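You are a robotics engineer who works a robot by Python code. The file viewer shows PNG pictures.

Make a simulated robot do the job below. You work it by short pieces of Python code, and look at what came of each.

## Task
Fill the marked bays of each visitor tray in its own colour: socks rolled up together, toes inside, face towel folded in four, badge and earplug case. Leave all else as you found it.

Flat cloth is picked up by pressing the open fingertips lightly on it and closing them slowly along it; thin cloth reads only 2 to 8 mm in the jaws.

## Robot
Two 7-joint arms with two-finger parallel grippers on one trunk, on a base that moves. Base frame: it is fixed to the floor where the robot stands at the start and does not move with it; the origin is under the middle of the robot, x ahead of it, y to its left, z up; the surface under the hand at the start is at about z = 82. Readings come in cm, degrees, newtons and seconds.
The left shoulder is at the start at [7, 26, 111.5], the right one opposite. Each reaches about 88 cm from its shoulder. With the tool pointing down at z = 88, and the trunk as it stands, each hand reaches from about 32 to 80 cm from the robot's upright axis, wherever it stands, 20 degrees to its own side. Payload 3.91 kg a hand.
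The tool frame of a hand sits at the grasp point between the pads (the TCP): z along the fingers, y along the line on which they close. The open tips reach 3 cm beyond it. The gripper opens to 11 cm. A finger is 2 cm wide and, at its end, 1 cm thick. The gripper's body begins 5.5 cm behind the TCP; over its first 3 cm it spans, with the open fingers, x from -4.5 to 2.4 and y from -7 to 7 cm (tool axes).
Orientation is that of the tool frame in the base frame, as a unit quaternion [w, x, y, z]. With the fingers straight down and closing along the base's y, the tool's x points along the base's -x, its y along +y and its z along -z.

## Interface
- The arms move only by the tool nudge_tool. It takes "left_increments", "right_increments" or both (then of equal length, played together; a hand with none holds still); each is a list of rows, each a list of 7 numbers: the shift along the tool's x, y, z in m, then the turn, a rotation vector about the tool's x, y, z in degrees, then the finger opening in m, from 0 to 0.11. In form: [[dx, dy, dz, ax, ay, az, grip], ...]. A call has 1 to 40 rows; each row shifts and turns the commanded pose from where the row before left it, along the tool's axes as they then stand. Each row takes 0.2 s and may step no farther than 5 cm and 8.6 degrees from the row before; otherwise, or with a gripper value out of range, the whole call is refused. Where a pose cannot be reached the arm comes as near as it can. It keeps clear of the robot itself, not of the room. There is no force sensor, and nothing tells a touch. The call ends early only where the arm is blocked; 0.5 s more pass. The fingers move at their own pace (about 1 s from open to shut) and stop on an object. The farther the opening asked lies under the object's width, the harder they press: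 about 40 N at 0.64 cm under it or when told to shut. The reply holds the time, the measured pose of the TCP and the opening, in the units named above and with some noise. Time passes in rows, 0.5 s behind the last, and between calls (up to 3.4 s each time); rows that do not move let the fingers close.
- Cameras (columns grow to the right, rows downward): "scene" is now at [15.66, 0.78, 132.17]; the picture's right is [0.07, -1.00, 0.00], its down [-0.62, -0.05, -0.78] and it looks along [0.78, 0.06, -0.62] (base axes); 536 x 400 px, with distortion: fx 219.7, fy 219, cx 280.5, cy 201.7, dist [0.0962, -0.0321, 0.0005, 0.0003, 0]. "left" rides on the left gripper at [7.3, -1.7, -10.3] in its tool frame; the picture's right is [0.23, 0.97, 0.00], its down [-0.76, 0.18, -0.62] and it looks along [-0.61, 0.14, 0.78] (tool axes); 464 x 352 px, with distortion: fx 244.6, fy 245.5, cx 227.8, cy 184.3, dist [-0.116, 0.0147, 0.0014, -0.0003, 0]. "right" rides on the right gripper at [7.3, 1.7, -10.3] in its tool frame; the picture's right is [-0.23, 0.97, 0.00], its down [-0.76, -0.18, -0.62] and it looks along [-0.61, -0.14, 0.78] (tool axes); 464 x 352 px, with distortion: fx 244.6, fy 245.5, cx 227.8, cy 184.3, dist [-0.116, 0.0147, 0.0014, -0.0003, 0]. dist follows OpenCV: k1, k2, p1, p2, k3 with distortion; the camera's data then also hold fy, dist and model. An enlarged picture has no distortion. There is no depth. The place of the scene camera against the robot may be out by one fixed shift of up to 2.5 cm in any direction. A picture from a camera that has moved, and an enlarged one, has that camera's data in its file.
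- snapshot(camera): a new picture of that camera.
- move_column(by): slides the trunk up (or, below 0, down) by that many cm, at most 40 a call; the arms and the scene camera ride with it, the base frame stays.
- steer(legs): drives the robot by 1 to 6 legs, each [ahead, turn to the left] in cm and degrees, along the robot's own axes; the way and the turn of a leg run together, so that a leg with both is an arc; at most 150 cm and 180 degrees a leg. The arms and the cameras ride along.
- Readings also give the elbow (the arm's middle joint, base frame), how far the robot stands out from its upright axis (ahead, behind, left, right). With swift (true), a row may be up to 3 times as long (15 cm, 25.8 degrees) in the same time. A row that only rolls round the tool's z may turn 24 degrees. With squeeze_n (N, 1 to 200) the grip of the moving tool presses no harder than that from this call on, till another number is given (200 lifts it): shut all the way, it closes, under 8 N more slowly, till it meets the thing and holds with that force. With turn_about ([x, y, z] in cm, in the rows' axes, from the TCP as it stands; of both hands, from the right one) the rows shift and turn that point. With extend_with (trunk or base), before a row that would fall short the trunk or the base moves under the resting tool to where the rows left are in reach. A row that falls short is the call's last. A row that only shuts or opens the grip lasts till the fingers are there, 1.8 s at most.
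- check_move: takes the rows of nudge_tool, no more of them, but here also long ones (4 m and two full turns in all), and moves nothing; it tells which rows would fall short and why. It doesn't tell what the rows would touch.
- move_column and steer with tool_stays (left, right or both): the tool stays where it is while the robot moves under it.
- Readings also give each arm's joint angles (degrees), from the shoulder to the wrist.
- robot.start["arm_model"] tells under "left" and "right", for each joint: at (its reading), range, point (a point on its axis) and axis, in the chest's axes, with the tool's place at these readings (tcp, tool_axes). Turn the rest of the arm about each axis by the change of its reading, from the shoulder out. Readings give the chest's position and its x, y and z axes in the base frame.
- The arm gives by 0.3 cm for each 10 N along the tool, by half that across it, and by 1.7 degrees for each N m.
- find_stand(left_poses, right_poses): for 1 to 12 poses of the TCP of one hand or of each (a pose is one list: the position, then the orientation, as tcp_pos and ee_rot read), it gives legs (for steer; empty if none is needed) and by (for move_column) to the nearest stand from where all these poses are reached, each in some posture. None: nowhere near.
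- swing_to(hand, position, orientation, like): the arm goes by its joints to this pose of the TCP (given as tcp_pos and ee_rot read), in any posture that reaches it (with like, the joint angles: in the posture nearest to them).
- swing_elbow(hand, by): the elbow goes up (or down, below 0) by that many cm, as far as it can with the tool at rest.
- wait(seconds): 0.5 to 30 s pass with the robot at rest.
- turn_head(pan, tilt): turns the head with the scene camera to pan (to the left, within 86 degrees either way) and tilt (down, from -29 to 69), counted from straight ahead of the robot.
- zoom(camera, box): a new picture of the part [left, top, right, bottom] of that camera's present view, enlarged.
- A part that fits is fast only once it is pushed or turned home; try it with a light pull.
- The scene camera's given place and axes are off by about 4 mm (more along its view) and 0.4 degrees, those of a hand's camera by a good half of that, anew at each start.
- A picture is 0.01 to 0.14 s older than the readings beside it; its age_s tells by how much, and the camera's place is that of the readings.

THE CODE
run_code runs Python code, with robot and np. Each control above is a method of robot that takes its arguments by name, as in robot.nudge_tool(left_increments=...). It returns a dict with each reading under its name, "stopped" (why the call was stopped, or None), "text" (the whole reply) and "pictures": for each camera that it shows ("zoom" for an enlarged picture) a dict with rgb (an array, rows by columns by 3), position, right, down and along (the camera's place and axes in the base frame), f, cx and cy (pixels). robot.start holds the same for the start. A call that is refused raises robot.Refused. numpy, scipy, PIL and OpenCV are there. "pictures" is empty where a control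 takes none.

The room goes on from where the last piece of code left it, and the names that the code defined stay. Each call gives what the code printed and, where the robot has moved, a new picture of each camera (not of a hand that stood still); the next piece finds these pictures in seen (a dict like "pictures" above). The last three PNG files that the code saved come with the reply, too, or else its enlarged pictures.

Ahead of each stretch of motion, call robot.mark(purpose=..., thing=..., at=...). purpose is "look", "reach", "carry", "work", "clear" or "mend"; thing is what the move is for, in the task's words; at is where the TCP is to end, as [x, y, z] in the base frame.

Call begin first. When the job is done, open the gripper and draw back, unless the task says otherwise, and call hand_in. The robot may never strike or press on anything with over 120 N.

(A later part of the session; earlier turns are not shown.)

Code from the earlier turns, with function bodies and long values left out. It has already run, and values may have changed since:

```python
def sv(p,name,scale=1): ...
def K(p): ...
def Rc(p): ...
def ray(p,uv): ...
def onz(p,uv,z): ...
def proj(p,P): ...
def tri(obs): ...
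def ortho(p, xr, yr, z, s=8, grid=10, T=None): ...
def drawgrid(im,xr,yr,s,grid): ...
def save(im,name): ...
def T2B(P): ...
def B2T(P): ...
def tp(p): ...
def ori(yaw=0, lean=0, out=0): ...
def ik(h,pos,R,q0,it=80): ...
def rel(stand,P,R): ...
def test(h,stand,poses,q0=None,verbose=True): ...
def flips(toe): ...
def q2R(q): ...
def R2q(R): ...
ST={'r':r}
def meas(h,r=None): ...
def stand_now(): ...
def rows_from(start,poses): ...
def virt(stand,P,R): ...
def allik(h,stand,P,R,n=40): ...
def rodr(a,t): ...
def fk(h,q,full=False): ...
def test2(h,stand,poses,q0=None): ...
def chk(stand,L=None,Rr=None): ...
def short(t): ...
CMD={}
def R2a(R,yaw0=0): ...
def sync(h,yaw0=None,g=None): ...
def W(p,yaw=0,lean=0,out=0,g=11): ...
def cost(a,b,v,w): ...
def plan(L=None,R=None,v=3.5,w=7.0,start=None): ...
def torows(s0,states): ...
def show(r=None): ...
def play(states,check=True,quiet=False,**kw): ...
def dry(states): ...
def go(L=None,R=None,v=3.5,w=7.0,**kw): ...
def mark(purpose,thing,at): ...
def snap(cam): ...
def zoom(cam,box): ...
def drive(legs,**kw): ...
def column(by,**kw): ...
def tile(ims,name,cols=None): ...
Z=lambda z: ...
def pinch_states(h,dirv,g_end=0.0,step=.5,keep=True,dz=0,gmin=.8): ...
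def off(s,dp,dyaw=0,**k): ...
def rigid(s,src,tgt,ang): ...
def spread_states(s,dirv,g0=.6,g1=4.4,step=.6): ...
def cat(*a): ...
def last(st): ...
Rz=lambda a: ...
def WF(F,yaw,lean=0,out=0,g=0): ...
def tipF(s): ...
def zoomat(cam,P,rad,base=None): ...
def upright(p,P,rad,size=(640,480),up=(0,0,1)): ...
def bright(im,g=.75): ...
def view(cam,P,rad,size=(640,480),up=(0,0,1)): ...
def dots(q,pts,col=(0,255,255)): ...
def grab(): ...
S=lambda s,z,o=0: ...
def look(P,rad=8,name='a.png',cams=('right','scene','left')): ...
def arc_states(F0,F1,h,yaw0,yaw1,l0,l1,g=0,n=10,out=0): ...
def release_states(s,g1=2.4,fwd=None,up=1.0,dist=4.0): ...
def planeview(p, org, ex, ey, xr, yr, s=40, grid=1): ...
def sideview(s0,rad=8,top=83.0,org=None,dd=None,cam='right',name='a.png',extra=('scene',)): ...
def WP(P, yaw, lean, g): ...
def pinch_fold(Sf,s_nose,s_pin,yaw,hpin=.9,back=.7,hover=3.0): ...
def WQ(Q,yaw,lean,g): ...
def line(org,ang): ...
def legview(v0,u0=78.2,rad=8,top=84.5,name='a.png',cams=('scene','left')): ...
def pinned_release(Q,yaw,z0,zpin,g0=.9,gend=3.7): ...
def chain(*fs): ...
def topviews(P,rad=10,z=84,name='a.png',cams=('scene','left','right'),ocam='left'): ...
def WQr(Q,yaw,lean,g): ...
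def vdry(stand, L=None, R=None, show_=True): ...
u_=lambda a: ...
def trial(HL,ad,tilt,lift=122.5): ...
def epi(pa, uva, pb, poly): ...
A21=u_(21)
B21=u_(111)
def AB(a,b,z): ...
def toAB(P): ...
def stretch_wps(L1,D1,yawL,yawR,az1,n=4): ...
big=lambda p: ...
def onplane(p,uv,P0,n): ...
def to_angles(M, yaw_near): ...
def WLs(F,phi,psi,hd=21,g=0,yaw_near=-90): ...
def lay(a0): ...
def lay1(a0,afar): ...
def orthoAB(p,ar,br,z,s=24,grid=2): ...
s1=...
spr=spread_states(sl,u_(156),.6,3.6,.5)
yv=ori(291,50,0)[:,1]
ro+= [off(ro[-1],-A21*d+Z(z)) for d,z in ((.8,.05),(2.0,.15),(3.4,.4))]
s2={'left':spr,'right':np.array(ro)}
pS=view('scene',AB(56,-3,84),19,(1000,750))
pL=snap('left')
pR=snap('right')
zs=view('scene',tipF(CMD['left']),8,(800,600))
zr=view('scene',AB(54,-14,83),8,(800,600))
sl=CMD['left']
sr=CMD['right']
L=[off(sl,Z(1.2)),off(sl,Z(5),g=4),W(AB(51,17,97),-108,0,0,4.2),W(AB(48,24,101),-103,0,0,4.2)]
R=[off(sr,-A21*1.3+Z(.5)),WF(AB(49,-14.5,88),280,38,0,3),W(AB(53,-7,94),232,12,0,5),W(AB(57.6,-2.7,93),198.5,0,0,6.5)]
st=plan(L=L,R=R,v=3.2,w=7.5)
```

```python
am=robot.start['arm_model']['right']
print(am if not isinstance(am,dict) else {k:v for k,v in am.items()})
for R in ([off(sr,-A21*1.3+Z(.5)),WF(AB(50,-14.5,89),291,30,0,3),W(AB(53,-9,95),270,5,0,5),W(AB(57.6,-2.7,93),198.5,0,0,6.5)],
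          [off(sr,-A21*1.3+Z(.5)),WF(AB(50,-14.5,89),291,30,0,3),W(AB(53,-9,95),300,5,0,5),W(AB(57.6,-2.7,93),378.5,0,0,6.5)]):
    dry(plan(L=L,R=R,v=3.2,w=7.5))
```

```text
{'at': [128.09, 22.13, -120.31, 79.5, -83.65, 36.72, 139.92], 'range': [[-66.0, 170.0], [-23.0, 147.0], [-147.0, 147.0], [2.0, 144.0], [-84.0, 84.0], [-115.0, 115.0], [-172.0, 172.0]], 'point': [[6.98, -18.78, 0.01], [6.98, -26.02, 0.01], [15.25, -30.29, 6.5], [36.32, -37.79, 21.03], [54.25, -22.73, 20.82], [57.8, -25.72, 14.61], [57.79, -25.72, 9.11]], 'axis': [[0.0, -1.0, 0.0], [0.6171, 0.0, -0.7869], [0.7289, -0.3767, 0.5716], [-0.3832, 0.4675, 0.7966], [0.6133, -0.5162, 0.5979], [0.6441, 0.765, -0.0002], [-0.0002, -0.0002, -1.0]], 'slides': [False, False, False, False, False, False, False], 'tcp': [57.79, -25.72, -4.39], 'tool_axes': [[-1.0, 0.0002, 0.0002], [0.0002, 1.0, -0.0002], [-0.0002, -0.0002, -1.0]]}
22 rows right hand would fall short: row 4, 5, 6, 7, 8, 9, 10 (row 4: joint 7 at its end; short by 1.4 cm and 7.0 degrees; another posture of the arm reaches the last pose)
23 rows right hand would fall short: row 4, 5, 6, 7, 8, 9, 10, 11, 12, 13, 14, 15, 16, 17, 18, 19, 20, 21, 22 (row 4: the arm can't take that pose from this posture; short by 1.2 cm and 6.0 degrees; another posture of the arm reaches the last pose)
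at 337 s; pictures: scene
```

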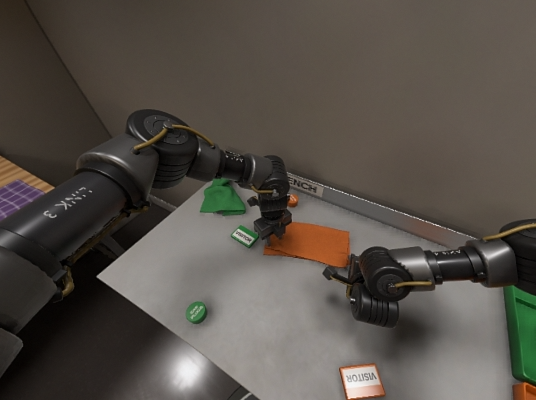

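```python
print(toAB(tipF(sr)),sr)
Fr=tipF(sr)
for R in ([off(sr,-A21*.6-B21*1.5+Z(.5)),WF(Fr-B21*2+A21*1+Z(5),291,25,0,3),W(AB(54.5,-11,95),255,3,0,5),W(AB(57.6,-2.7,93),198.5,0,0,6.5)],
          [WF(Fr-A21*.6-B21*1.5+Z(.5),291,44,0,2.1),WF(Fr-B21*2+A21*1+Z(4),285,20,0,3),W(AB(55,-11,94),245,3,0,5),W(AB(57.6,-2.7,93),198.5,0,0,6.5)]):
    st=plan(L=L,R=R,v=3.2,w=7.5);dry(st)
    print(np.round(st['right'][:8],1))
```

```text
[ 50.88 -15.85  84.64] [ 94.2838197   -1.2376002   86.56780283 291.          50.           0.           2.1       ]
22 rows every row is in reach
[[ 94.3  -2.4  86.8 291.   50.    0.    2.1]
 [ 94.4  -2.8  87.6 291.   49.2   0.    2.1]
 [ 95.   -2.8  89.  291.   43.7   0.    2.3]
 [ 95.9  -2.6  90.6 291.   35.5   0.    2.6]
 [ 96.7  -2.5  91.9 291.   27.7   0.    2.9]
 [ 97.   -2.2  92.7 290.6  22.7   0.    3.1]
 [ 97.3  -1.5  93.3 287.8  18.2   0.    3.4]
 [ 97.6  -0.3  93.8 282.9  14.    0.    3.8]]
19 rows every row is in reach
[[ 94.3  -2.1  86.8 291.   47.5   0.    2.1]
 [ 94.6  -2.8  87.5 291.   42.3   0.    2.1]
 [ 95.3  -2.7  88.8 290.   34.7   0.    2.3]
 [ 96.2  -2.5  90.2 288.1  27.3   0.    2.6]
 [ 97.   -2.3  91.3 285.7  21.3   0.    2.9]
 [ 97.4  -1.8  91.9 282.6  17.1   0.    3.2]
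 [ 97.7  -0.9  92.5 277.5  13.4   0.    3.5]
 [ 98.    0.4  93.  270.9  10.1   0.    3.9]]
at 337 s; pictures: scene
```

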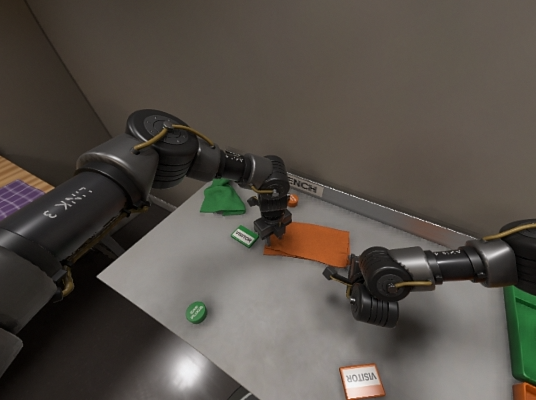

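```python
mark('reach','orange face towel',R[-1][:3])
play(st)
pS=view('scene',AB(57,-3,83),19,(1000,750));pL=snap('left');pR=snap('right')
tile([orthoAB(pS,(44,70),(-22,16),83),orthoAB(pR,(44,70),(-22,16),83)],'a.png',2)
```

```text
left pos [ 79.48  35.86 101.14] ang [-103.3    0.4   -0.3] open 4.15 | err [0.02 0.1  0.14] q [105.1, 32.3, -118.3, 113.2, -66.6, 3.5, 44.1]
right pos [97.8  14.01 92.95] ang [198.5   0.   -0. ] open 6.44 | err [-0.19 -0.26 -0.05] q [87.4, -2.3, -109.9, 63.8, -71.0, 6.2, -19.7]
stand [43.3, -3.79, 21.1, 129.56] t 341.4
at 341 s; pictures: scene, right, left, a.png
```

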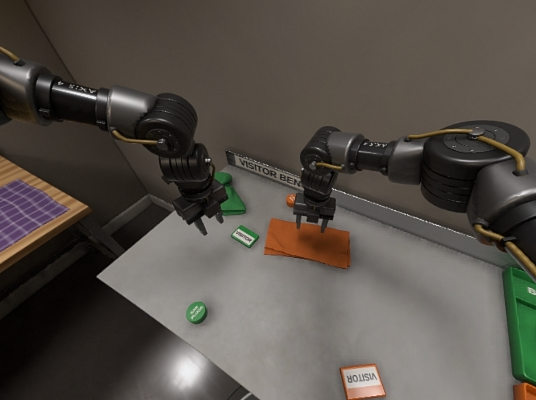

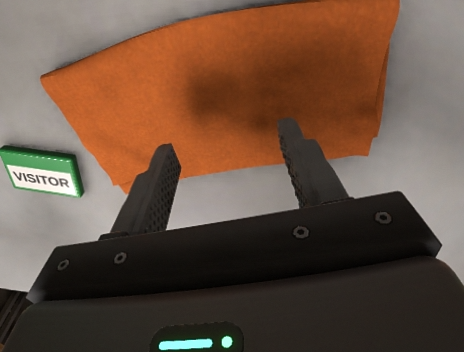

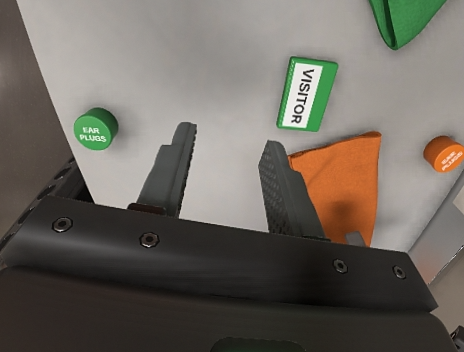

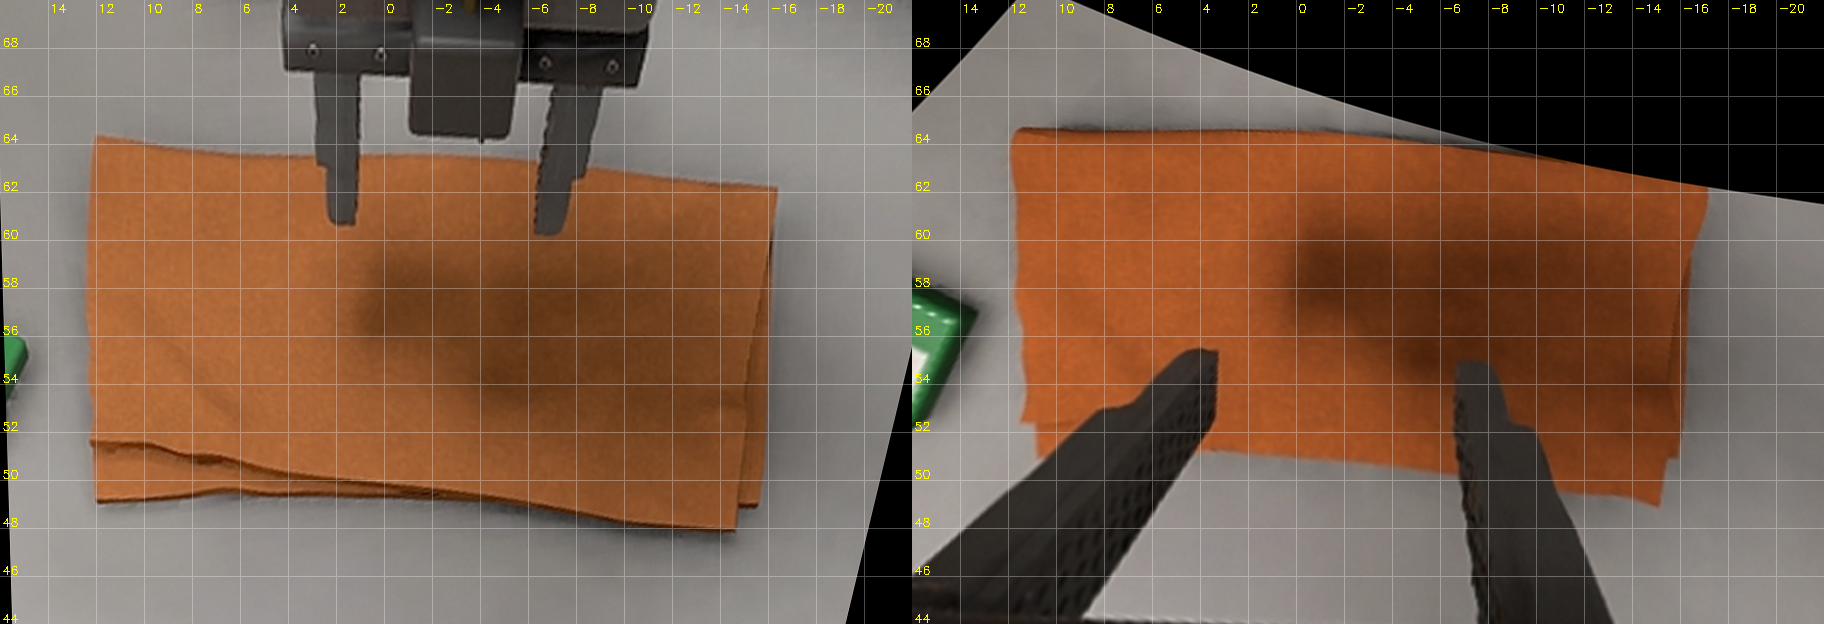

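```python
P=AB(57.7,-2.2,85.35)
s1=plan(R=[W(P+Z(2),199,0,0,6.5),W(P,199,0,0,6.5)],v=[2.5,1.0])
st=chain(lambda:s1,lambda:{'right':pinch_states('right',A21,keep=False,step=.5,gmin=1.4,dz=.1)})
dry(st)
mark('reach','orange face towel',P)
play(st)
pS=view('scene',AB(57,-3,84),15,(900,650));pL=view('left',AB(57,-3,84),12,(900,650));pR=snap('right')
tile([pS['rgb'],pL['rgb'],big(pR)],'a.png',2)
```

```text
20 rows every row is in reach
left pos [ 79.44  35.82 101.17] ang [-103.3    0.5   -0.4] open 4.15 | err [-0.02  0.07  0.17] q [105.0, 32.2, -118.3, 113.2, -66.6, 3.6, 44.1]
right pos [97.75 14.62 85.59] ang [199.    0.2   0.1] open 0.83 | err [-0.16 -0.15  0.14] q [79.9, -6.6, -114.7, 52.1, -65.4, 6.0, -25.7]
stand [43.22, -3.82, 21.1, 129.56] t 348.0
at 348 s; pictures: scene, right, a.png
```

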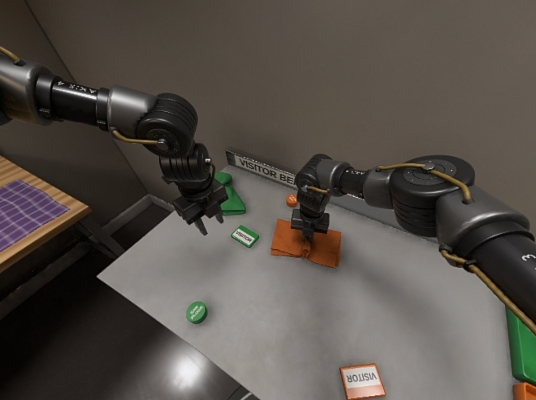

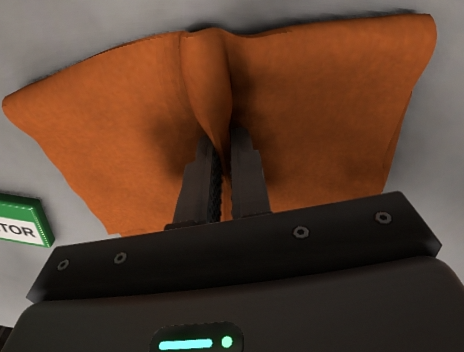

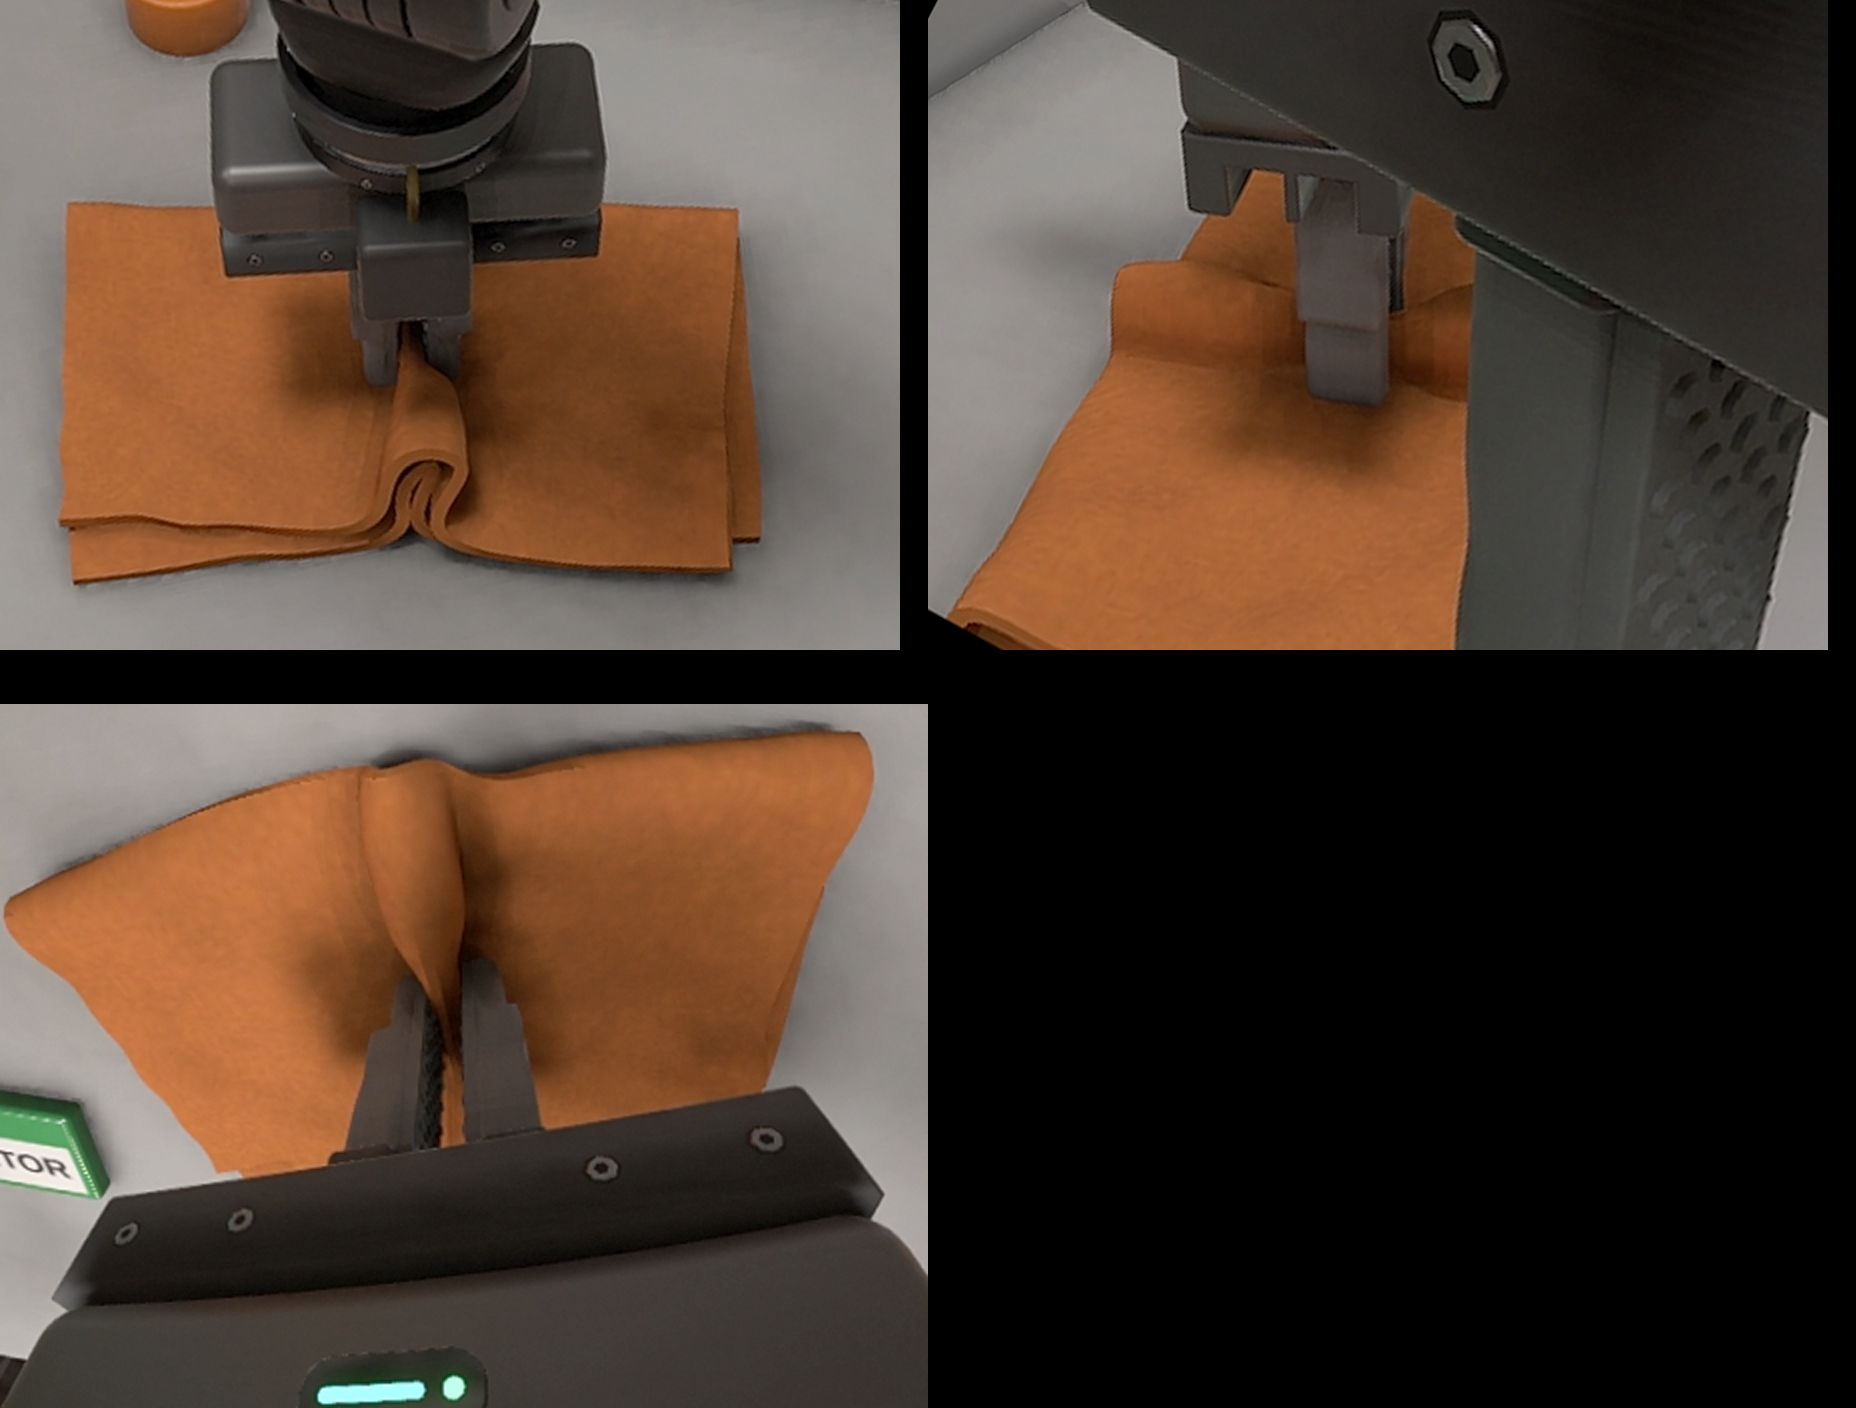

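```python
def laybay(uc,vc,z0=82.3):
    return [WF((uc+8,vc,z0+14),90,-20),WF((uc+6,vc,z0+10.8),90,-25),WF((uc+2.8,vc,z0+8.5),90,-30),WF((uc-1,vc,z0+5.2),90,-36),WF((uc-4,vc,z0+2.3),90,-42)]
wp=laybay(68.5,-70.3);wp.append(WF((60.5,-70.3,87.5),90,-40))
for hd in (-15,-24,-32):
    vdry((43.25,-3.85,hd,129.5),R=[W((90,-30,104),140,0,0,0),W((80,-55,103),105,-10,0,0)]+wp)
s=CMD['right']
R=[off(s,Z(6)),off(s,Z(13)-A21*1.0),W(AB(52,-12,104),175,0,0,0),W(AB(47,-24,105),150,0,0,0)]
st=plan(R=R,v=[2.2,3,3.2,3.2]);dry(st)
```

```text
(43.25, -3.85, -15, 129.5) every row is in reach
(43.25, -3.85, -24, 129.5) every row is in reach
(43.25, -3.85, -32, 129.5) every row is in reach
15 rows every row is in reach
at 348 s; pictures: scene
```

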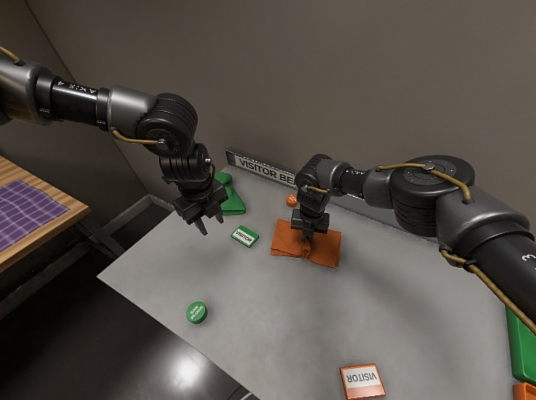

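```python
mark('carry','orange face towel',R[-1][:3])
play(st)
Pc=tipF(CMD['right'])-Z(4)
pS=view('scene',Pc,11,(800,650));pR=snap('right');pL=snap('left')
tile([pS['rgb'],big(pR)],'a.png',2)
```

```text
left pos [ 79.5   35.85 101.13] ang [-103.3    0.4   -0.2] open 4.15 | err [0.04 0.1  0.13] q [105.1, 32.2, -118.2, 113.2, -66.6, 3.6, 44.1]
right pos [ 95.47  -9.53 105.  ] ang [150.3   0.2  -0.1] open 0.8 | err [-0.26 -0.11 -0.  ] q [109.8, 34.1, -116.3, 118.3, -69.5, 7.5, 42.7]
stand [43.19, -3.82, 21.1, 129.68] t 351.6
at 352 s; pictures: scene, right, a.png
```

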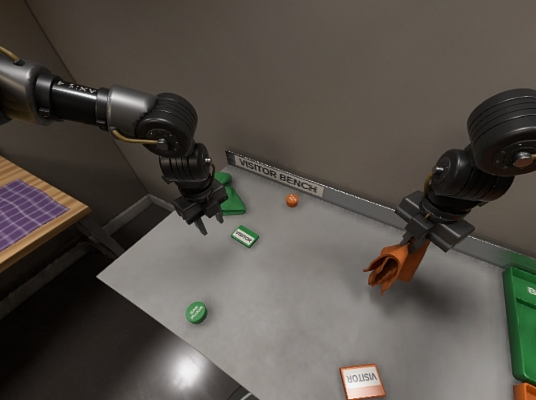

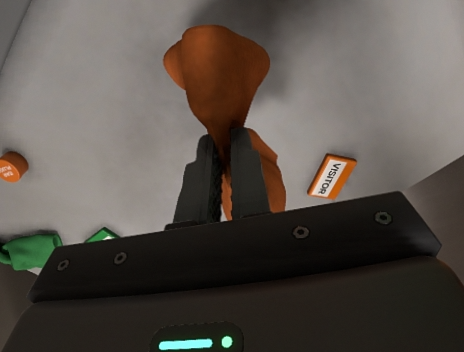

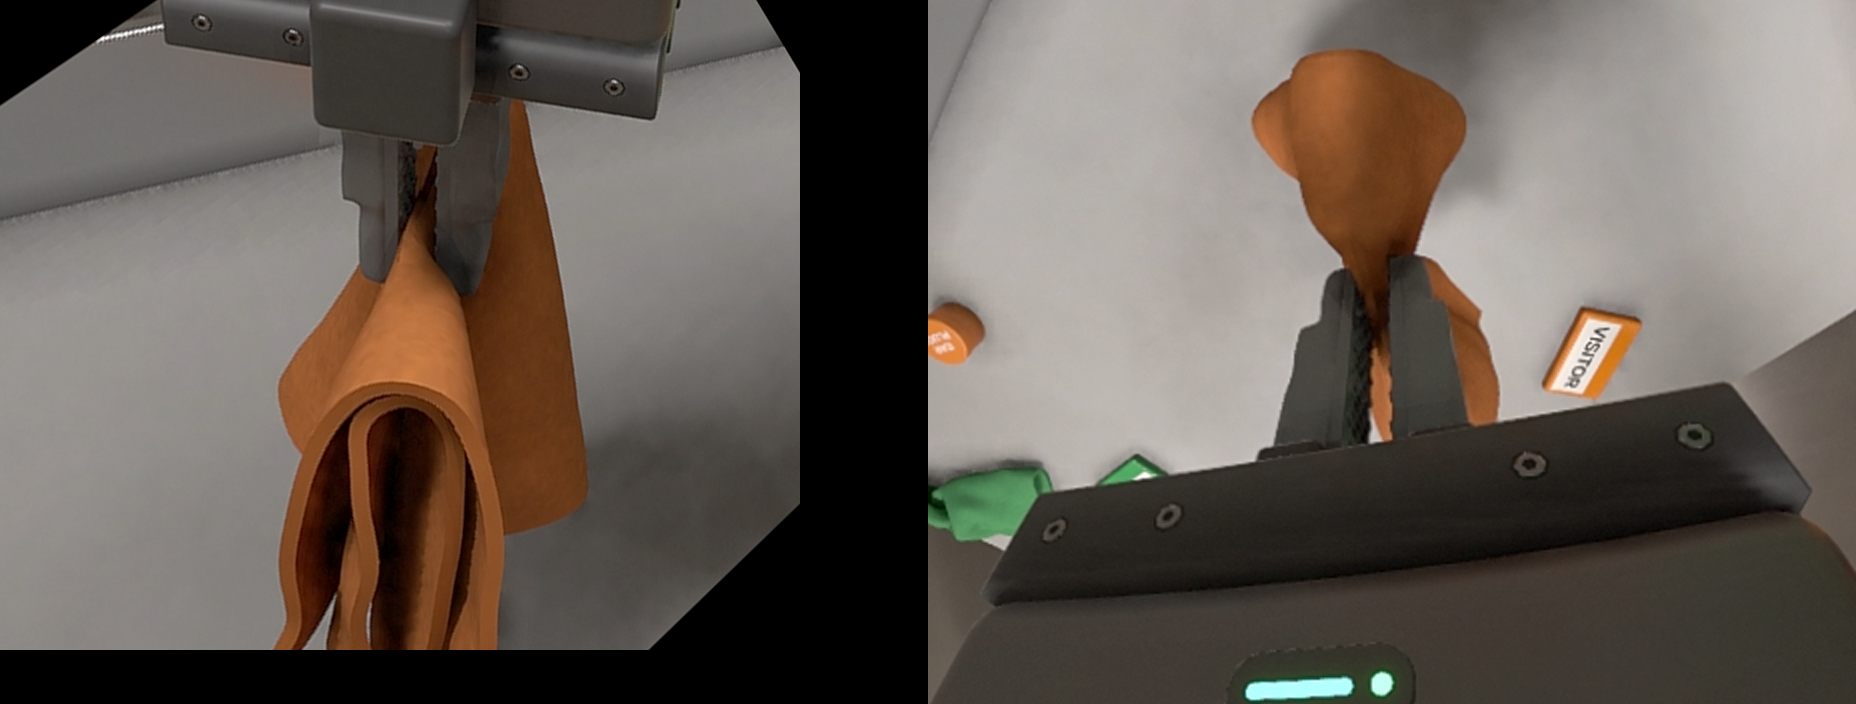

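```python
mark('carry','orange face towel',[81,-40.5,105])
drive([[0,-38]])
pS=snap('scene');sv(pS,'a.png',2)
print(CMD)
```

```text
left pos [ 96.08   5.71 101.13] ang [-140.6    0.3   -0.2] open 4.15 | err [0. 0. 0.] q [105.1, 32.2, -118.2, 113.3, -66.7, 3.6, 44.2]
right pos [ 81.36 -40.09 105.  ] ang [112.5   0.1   0.1] open 0.8 | err [0. 0. 0.] q [109.8, 34.1, -116.2, 118.1, -69.6, 7.6, 43.1]
stand [43.28, -3.89, -16.1, 129.41] t 354.4
{'left': array([  96.08364419,    5.707523  ,  101.13      , -140.64687995,    0.25462812,   -0.20054143,    4.2       ]), 'right': array([ 81.35681105, -40.08689681, 105.        , 112.47596947,   0.08338097,   0.07867868,   0.        ])}
at 354 s; pictures: scene, right, left, a.png
```

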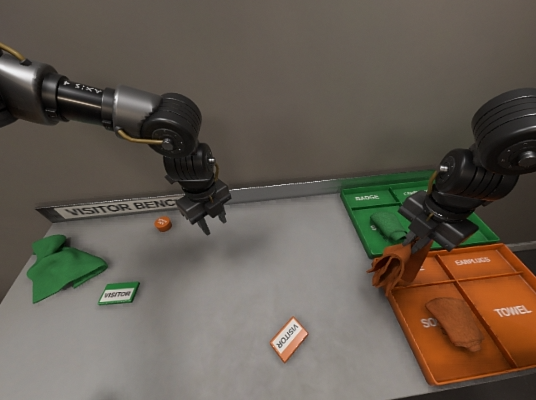

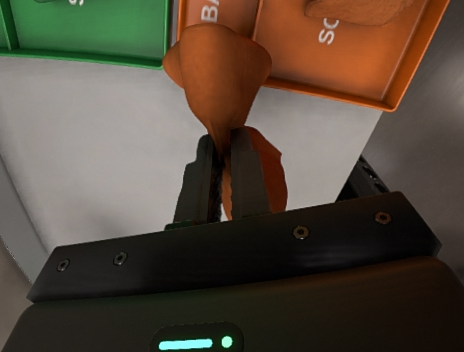

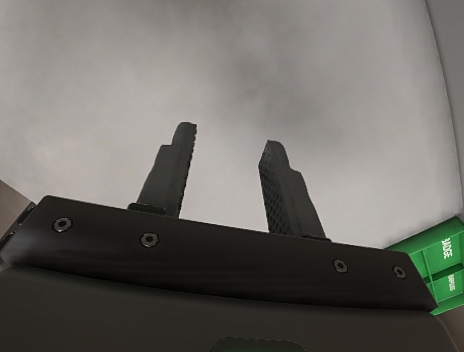

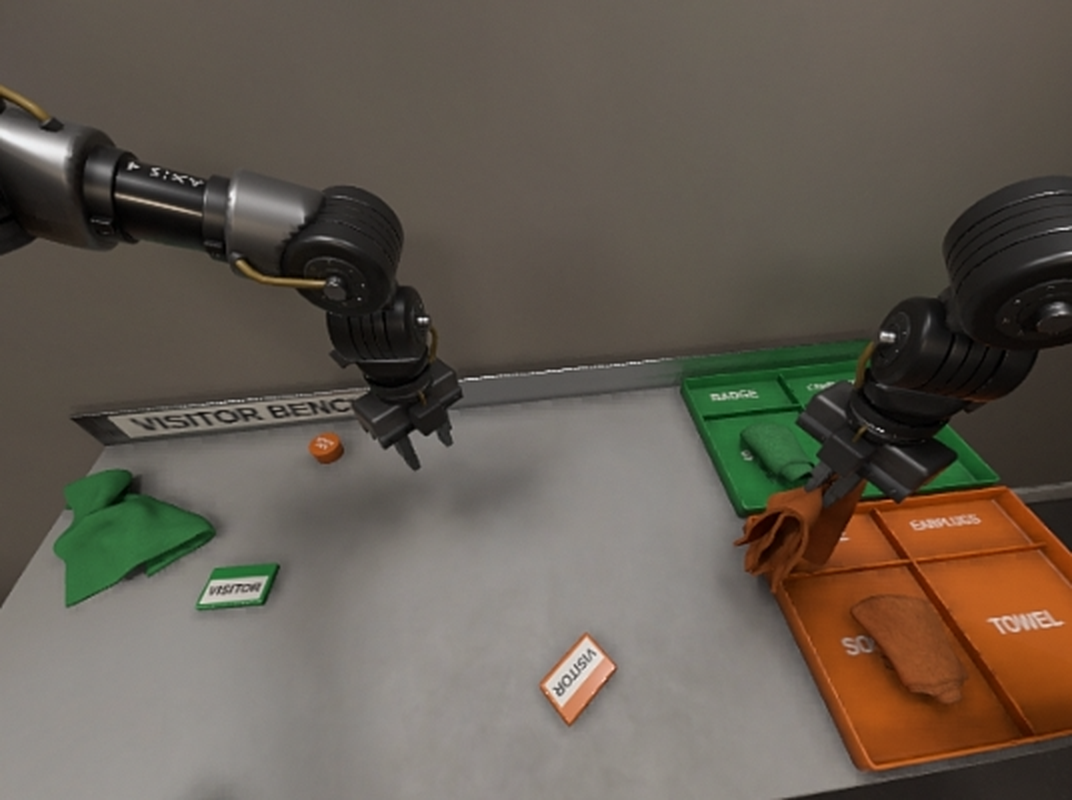

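```python
mark('look','orange TOWEL bay',CMD['right'][:3])
ST['r']=robot.turn_head(pan=-30,tilt=55)
pR=snap('right');pS=view('scene',np.array([72,-62,84.]),26,(900,900))
tile([bright(ortho(pR,(55,105),(-70,-34),85,s=18,grid=2)),ortho(pS,(55,105),(-86,-36),85,s=18,grid=2)],'a.png',2)
```

```text
at 356 s; pictures: scene, a.png
```

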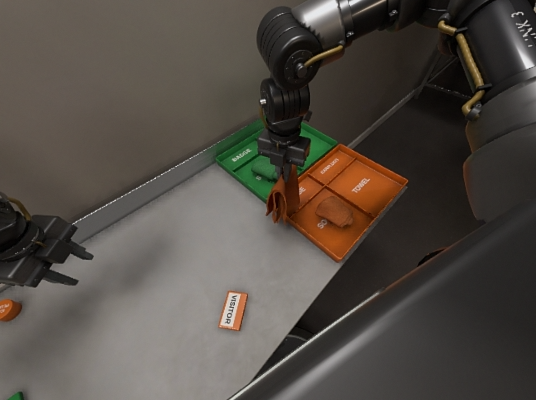

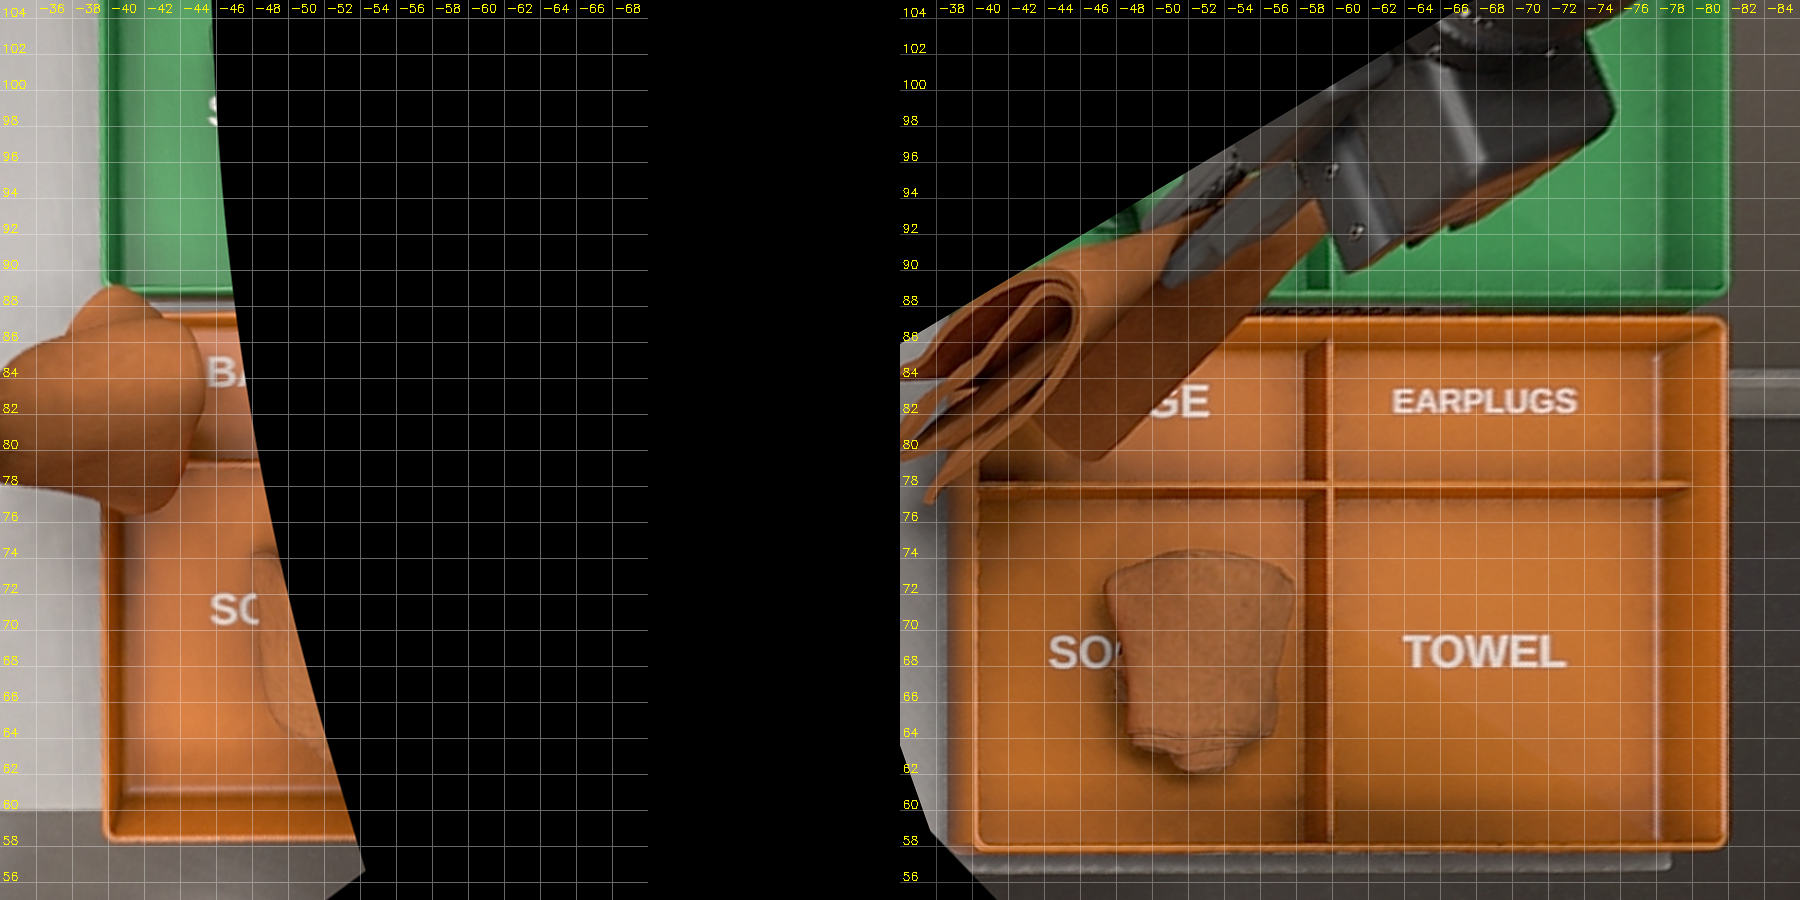

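```python
vc=-70.5
R=[WF((81.5,-55,101.5),100,-6),WF((80.8,-68,98.3),90,-16),WF((77,vc,94.8),90,-24),WF((73,vc,91.8),90,-32),WF((68.5,vc,88),90,-42),WF((64.6,vc,84.5),90,-52)]
st=plan(R=R,v=[3.2,3.0,2.2,2.0,1.8,1.6])
dry(chain(lambda:st,lambda:plan(R=[WF((60.5,vc,87.5),90,-52,0,3),WF((60,vc,93),90,-35,0,3)])))
mark('carry','orange face towel',R[-1][:3])
play(st)
Pc=np.array([68,-70.5,84])
pS=view('scene',Pc,14,(900,704));pR=snap('right')
tile([pS['rgb'],big(pR)],'a.png',2)
```

```text
30 rows every row is in reach
left pos [ 96.12   5.75 101.18] ang [-140.6    0.2   -0.1] open 4.15 | err [0.04 0.04 0.05] q [105.4, 32.3, -117.9, 113.4, -67.0, 4.0, 44.3]
right pos [ 61.92 -70.52  86.43] ang [ 90.  -51.9  -0.3] open 0.77 | err [-0.31 -0.02  0.08] q [59.8, 87.8, -132.5, 95.7, 33.2, 5.4, -12.9]
stand [43.18, -3.76, -16.1, 129.21] t 361.3
at 361 s; pictures: scene, right, a.png
```

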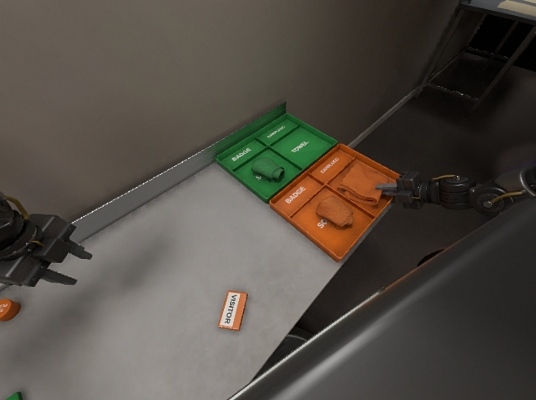

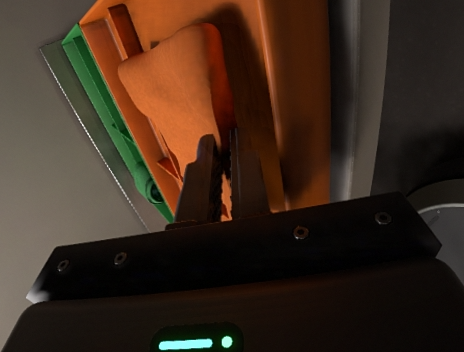

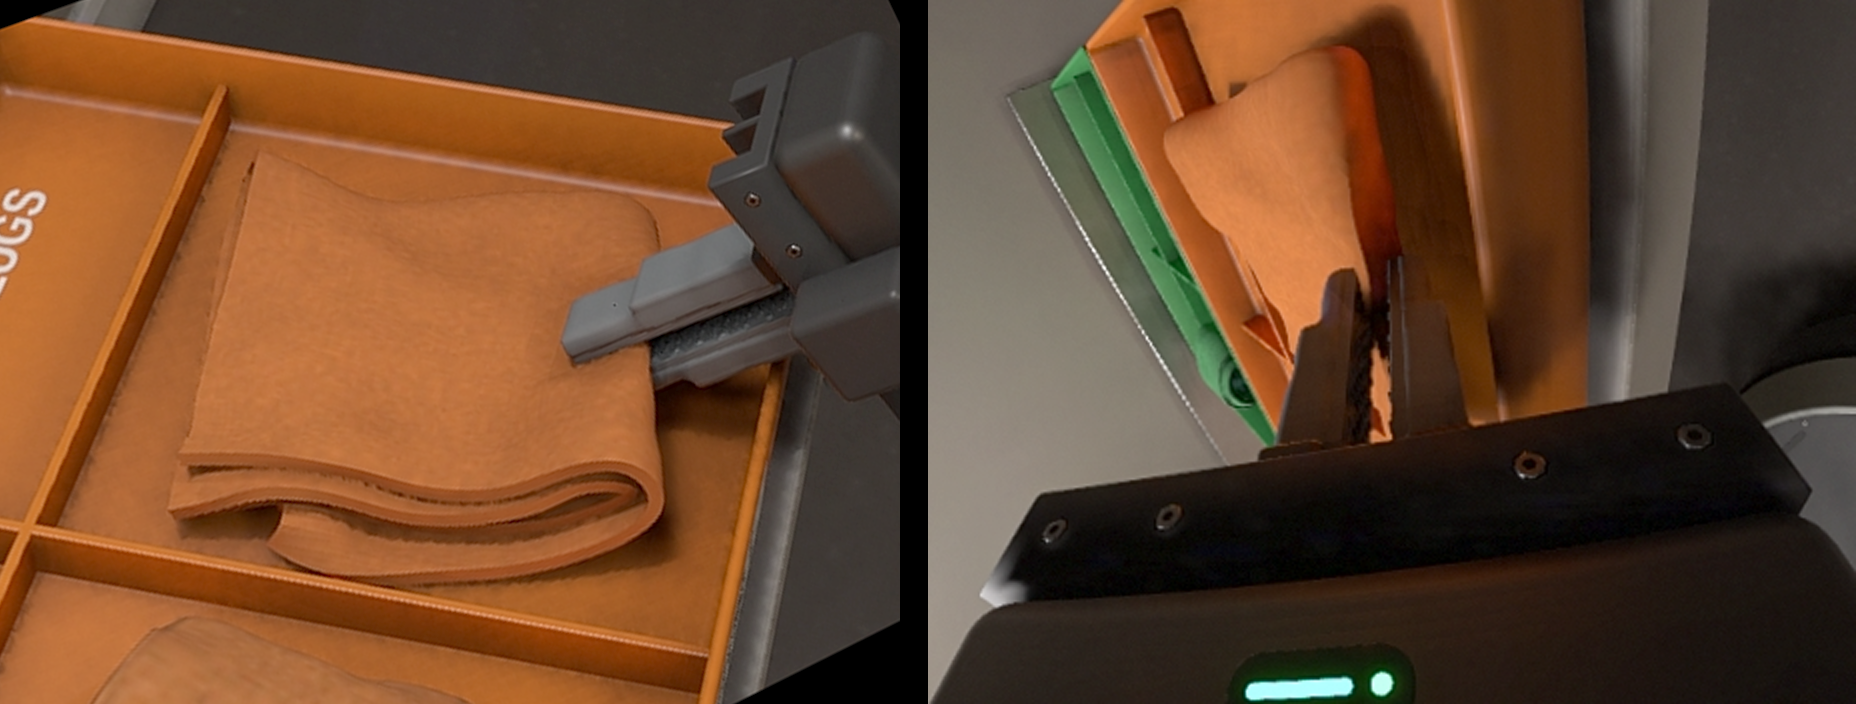

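```python
z1=view('scene',np.array([72,-63,83.5]),6.5,(1000,750))
tile([z1['rgb'],ortho(pS,(56,82),(-84,-58),83.3,s=28,grid=2)],'a.png',2)
```

```text
at 361 s; pictures: a.png
```

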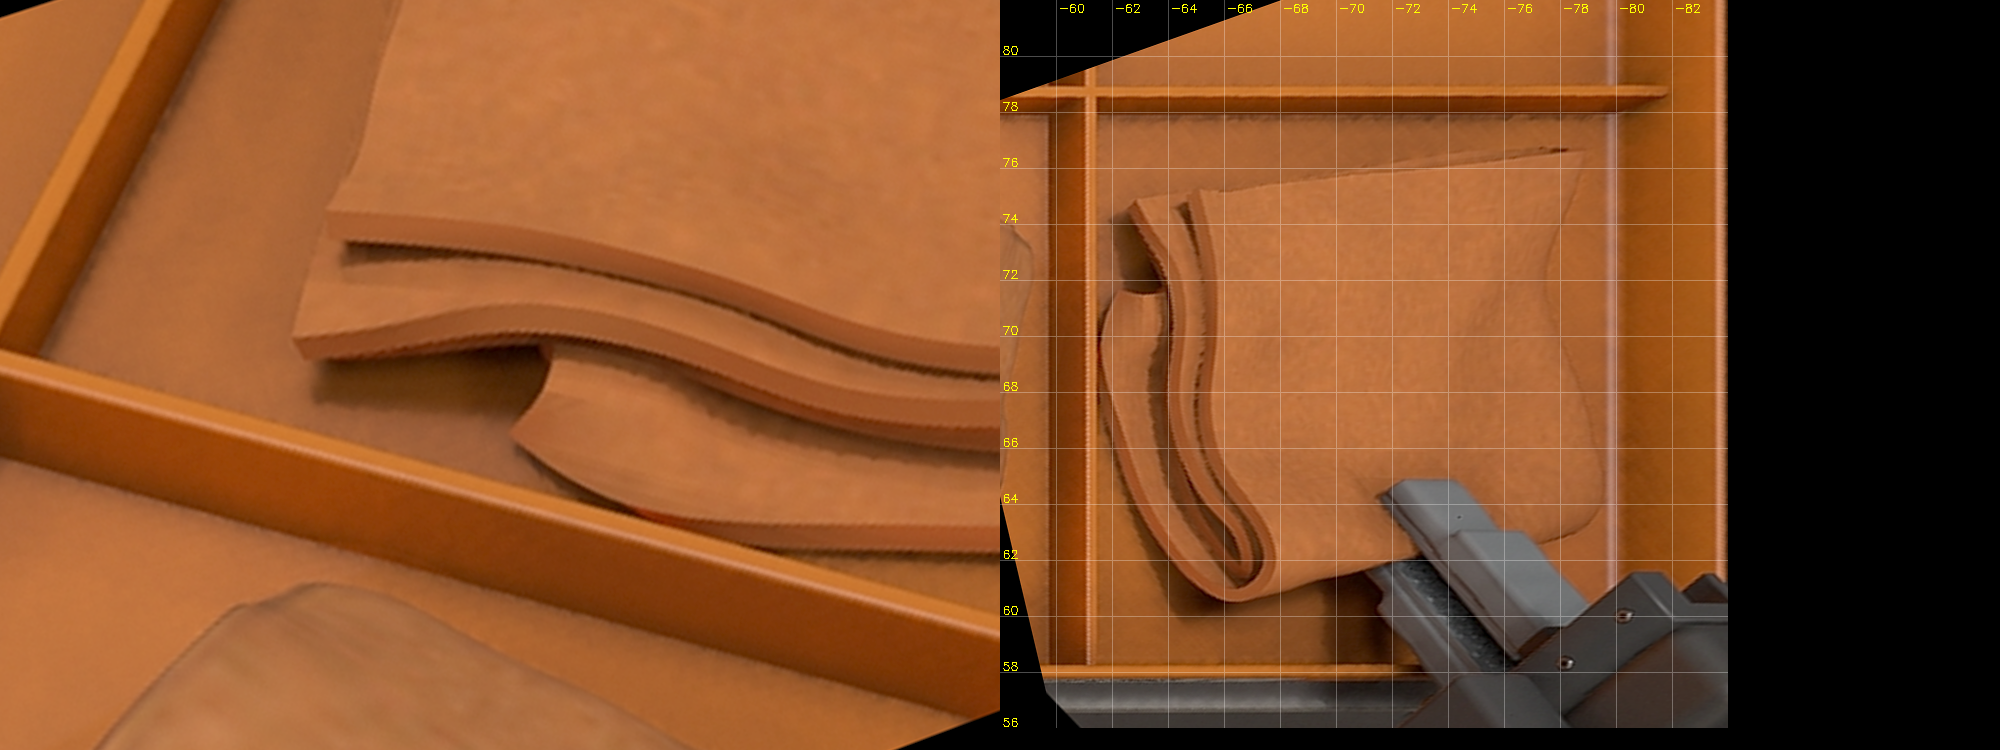

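```python
def release_lean(s,g1=2.8,g0=.8):
    M=ori(*s[3:6]);yv=M[:,1]*(1 if M[2,1]>0 else -1);f=M[:,2];hb=-np.r_[f[:2],0]/np.linalg.norm(f[:2])
    ro=[off(s,yv*(g-g0)/2,g=g) for g in np.linspace(g0,g1,4)[1:]]
    b=ro[-1]
    ro+=[off(b,hb*d+Z(z)) for d,z in ((.6,.15),(1.6,.6),(2.9,1.6),(4.2,3.0))]
    return np.array(ro)
s1={'right':release_lean(CMD['right'])}
st=chain(lambda:s1,lambda:plan(R=[WF((60,-69.5,92),92,-40,0,3),W((66,-58,100),120,-15,0,4),W((78,-38,103),170,0,0,5.5)],v=3.5,w=8))
dry(st)
mark('clear','orange face towel',st['right'][-1][:3])
play(st)
pS=view('scene',Pc,14,(900,704));z1=view('scene',np.array([68,-63,83.5]),9,(900,704))
tile([pS['rgb'],z1['rgb'],ortho(pS,(56,82),(-84,-58),83.3,s=27,grid=2)],'a.png',2)
```

```text
23 rows every row is in reach
left pos [ 96.13   5.74 101.16] ang [-140.6    0.2   -0.1] open 4.15 | err [0.05 0.04 0.03] q [105.0, 32.5, -117.3, 113.4, -67.5, 3.8, 44.2]
right pos [ 78.2  -37.81 102.74] ang [169.9   0.3   0. ] open 5.48 | err [ 0.2   0.19 -0.26] q [106.5, 33.8, -114.1, 125.9, -70.5, 2.7, -6.3]
stand [43.19, -3.77, -16.1, 129.22] t 367.1
at 367 s; pictures: scene, right, a.png
```

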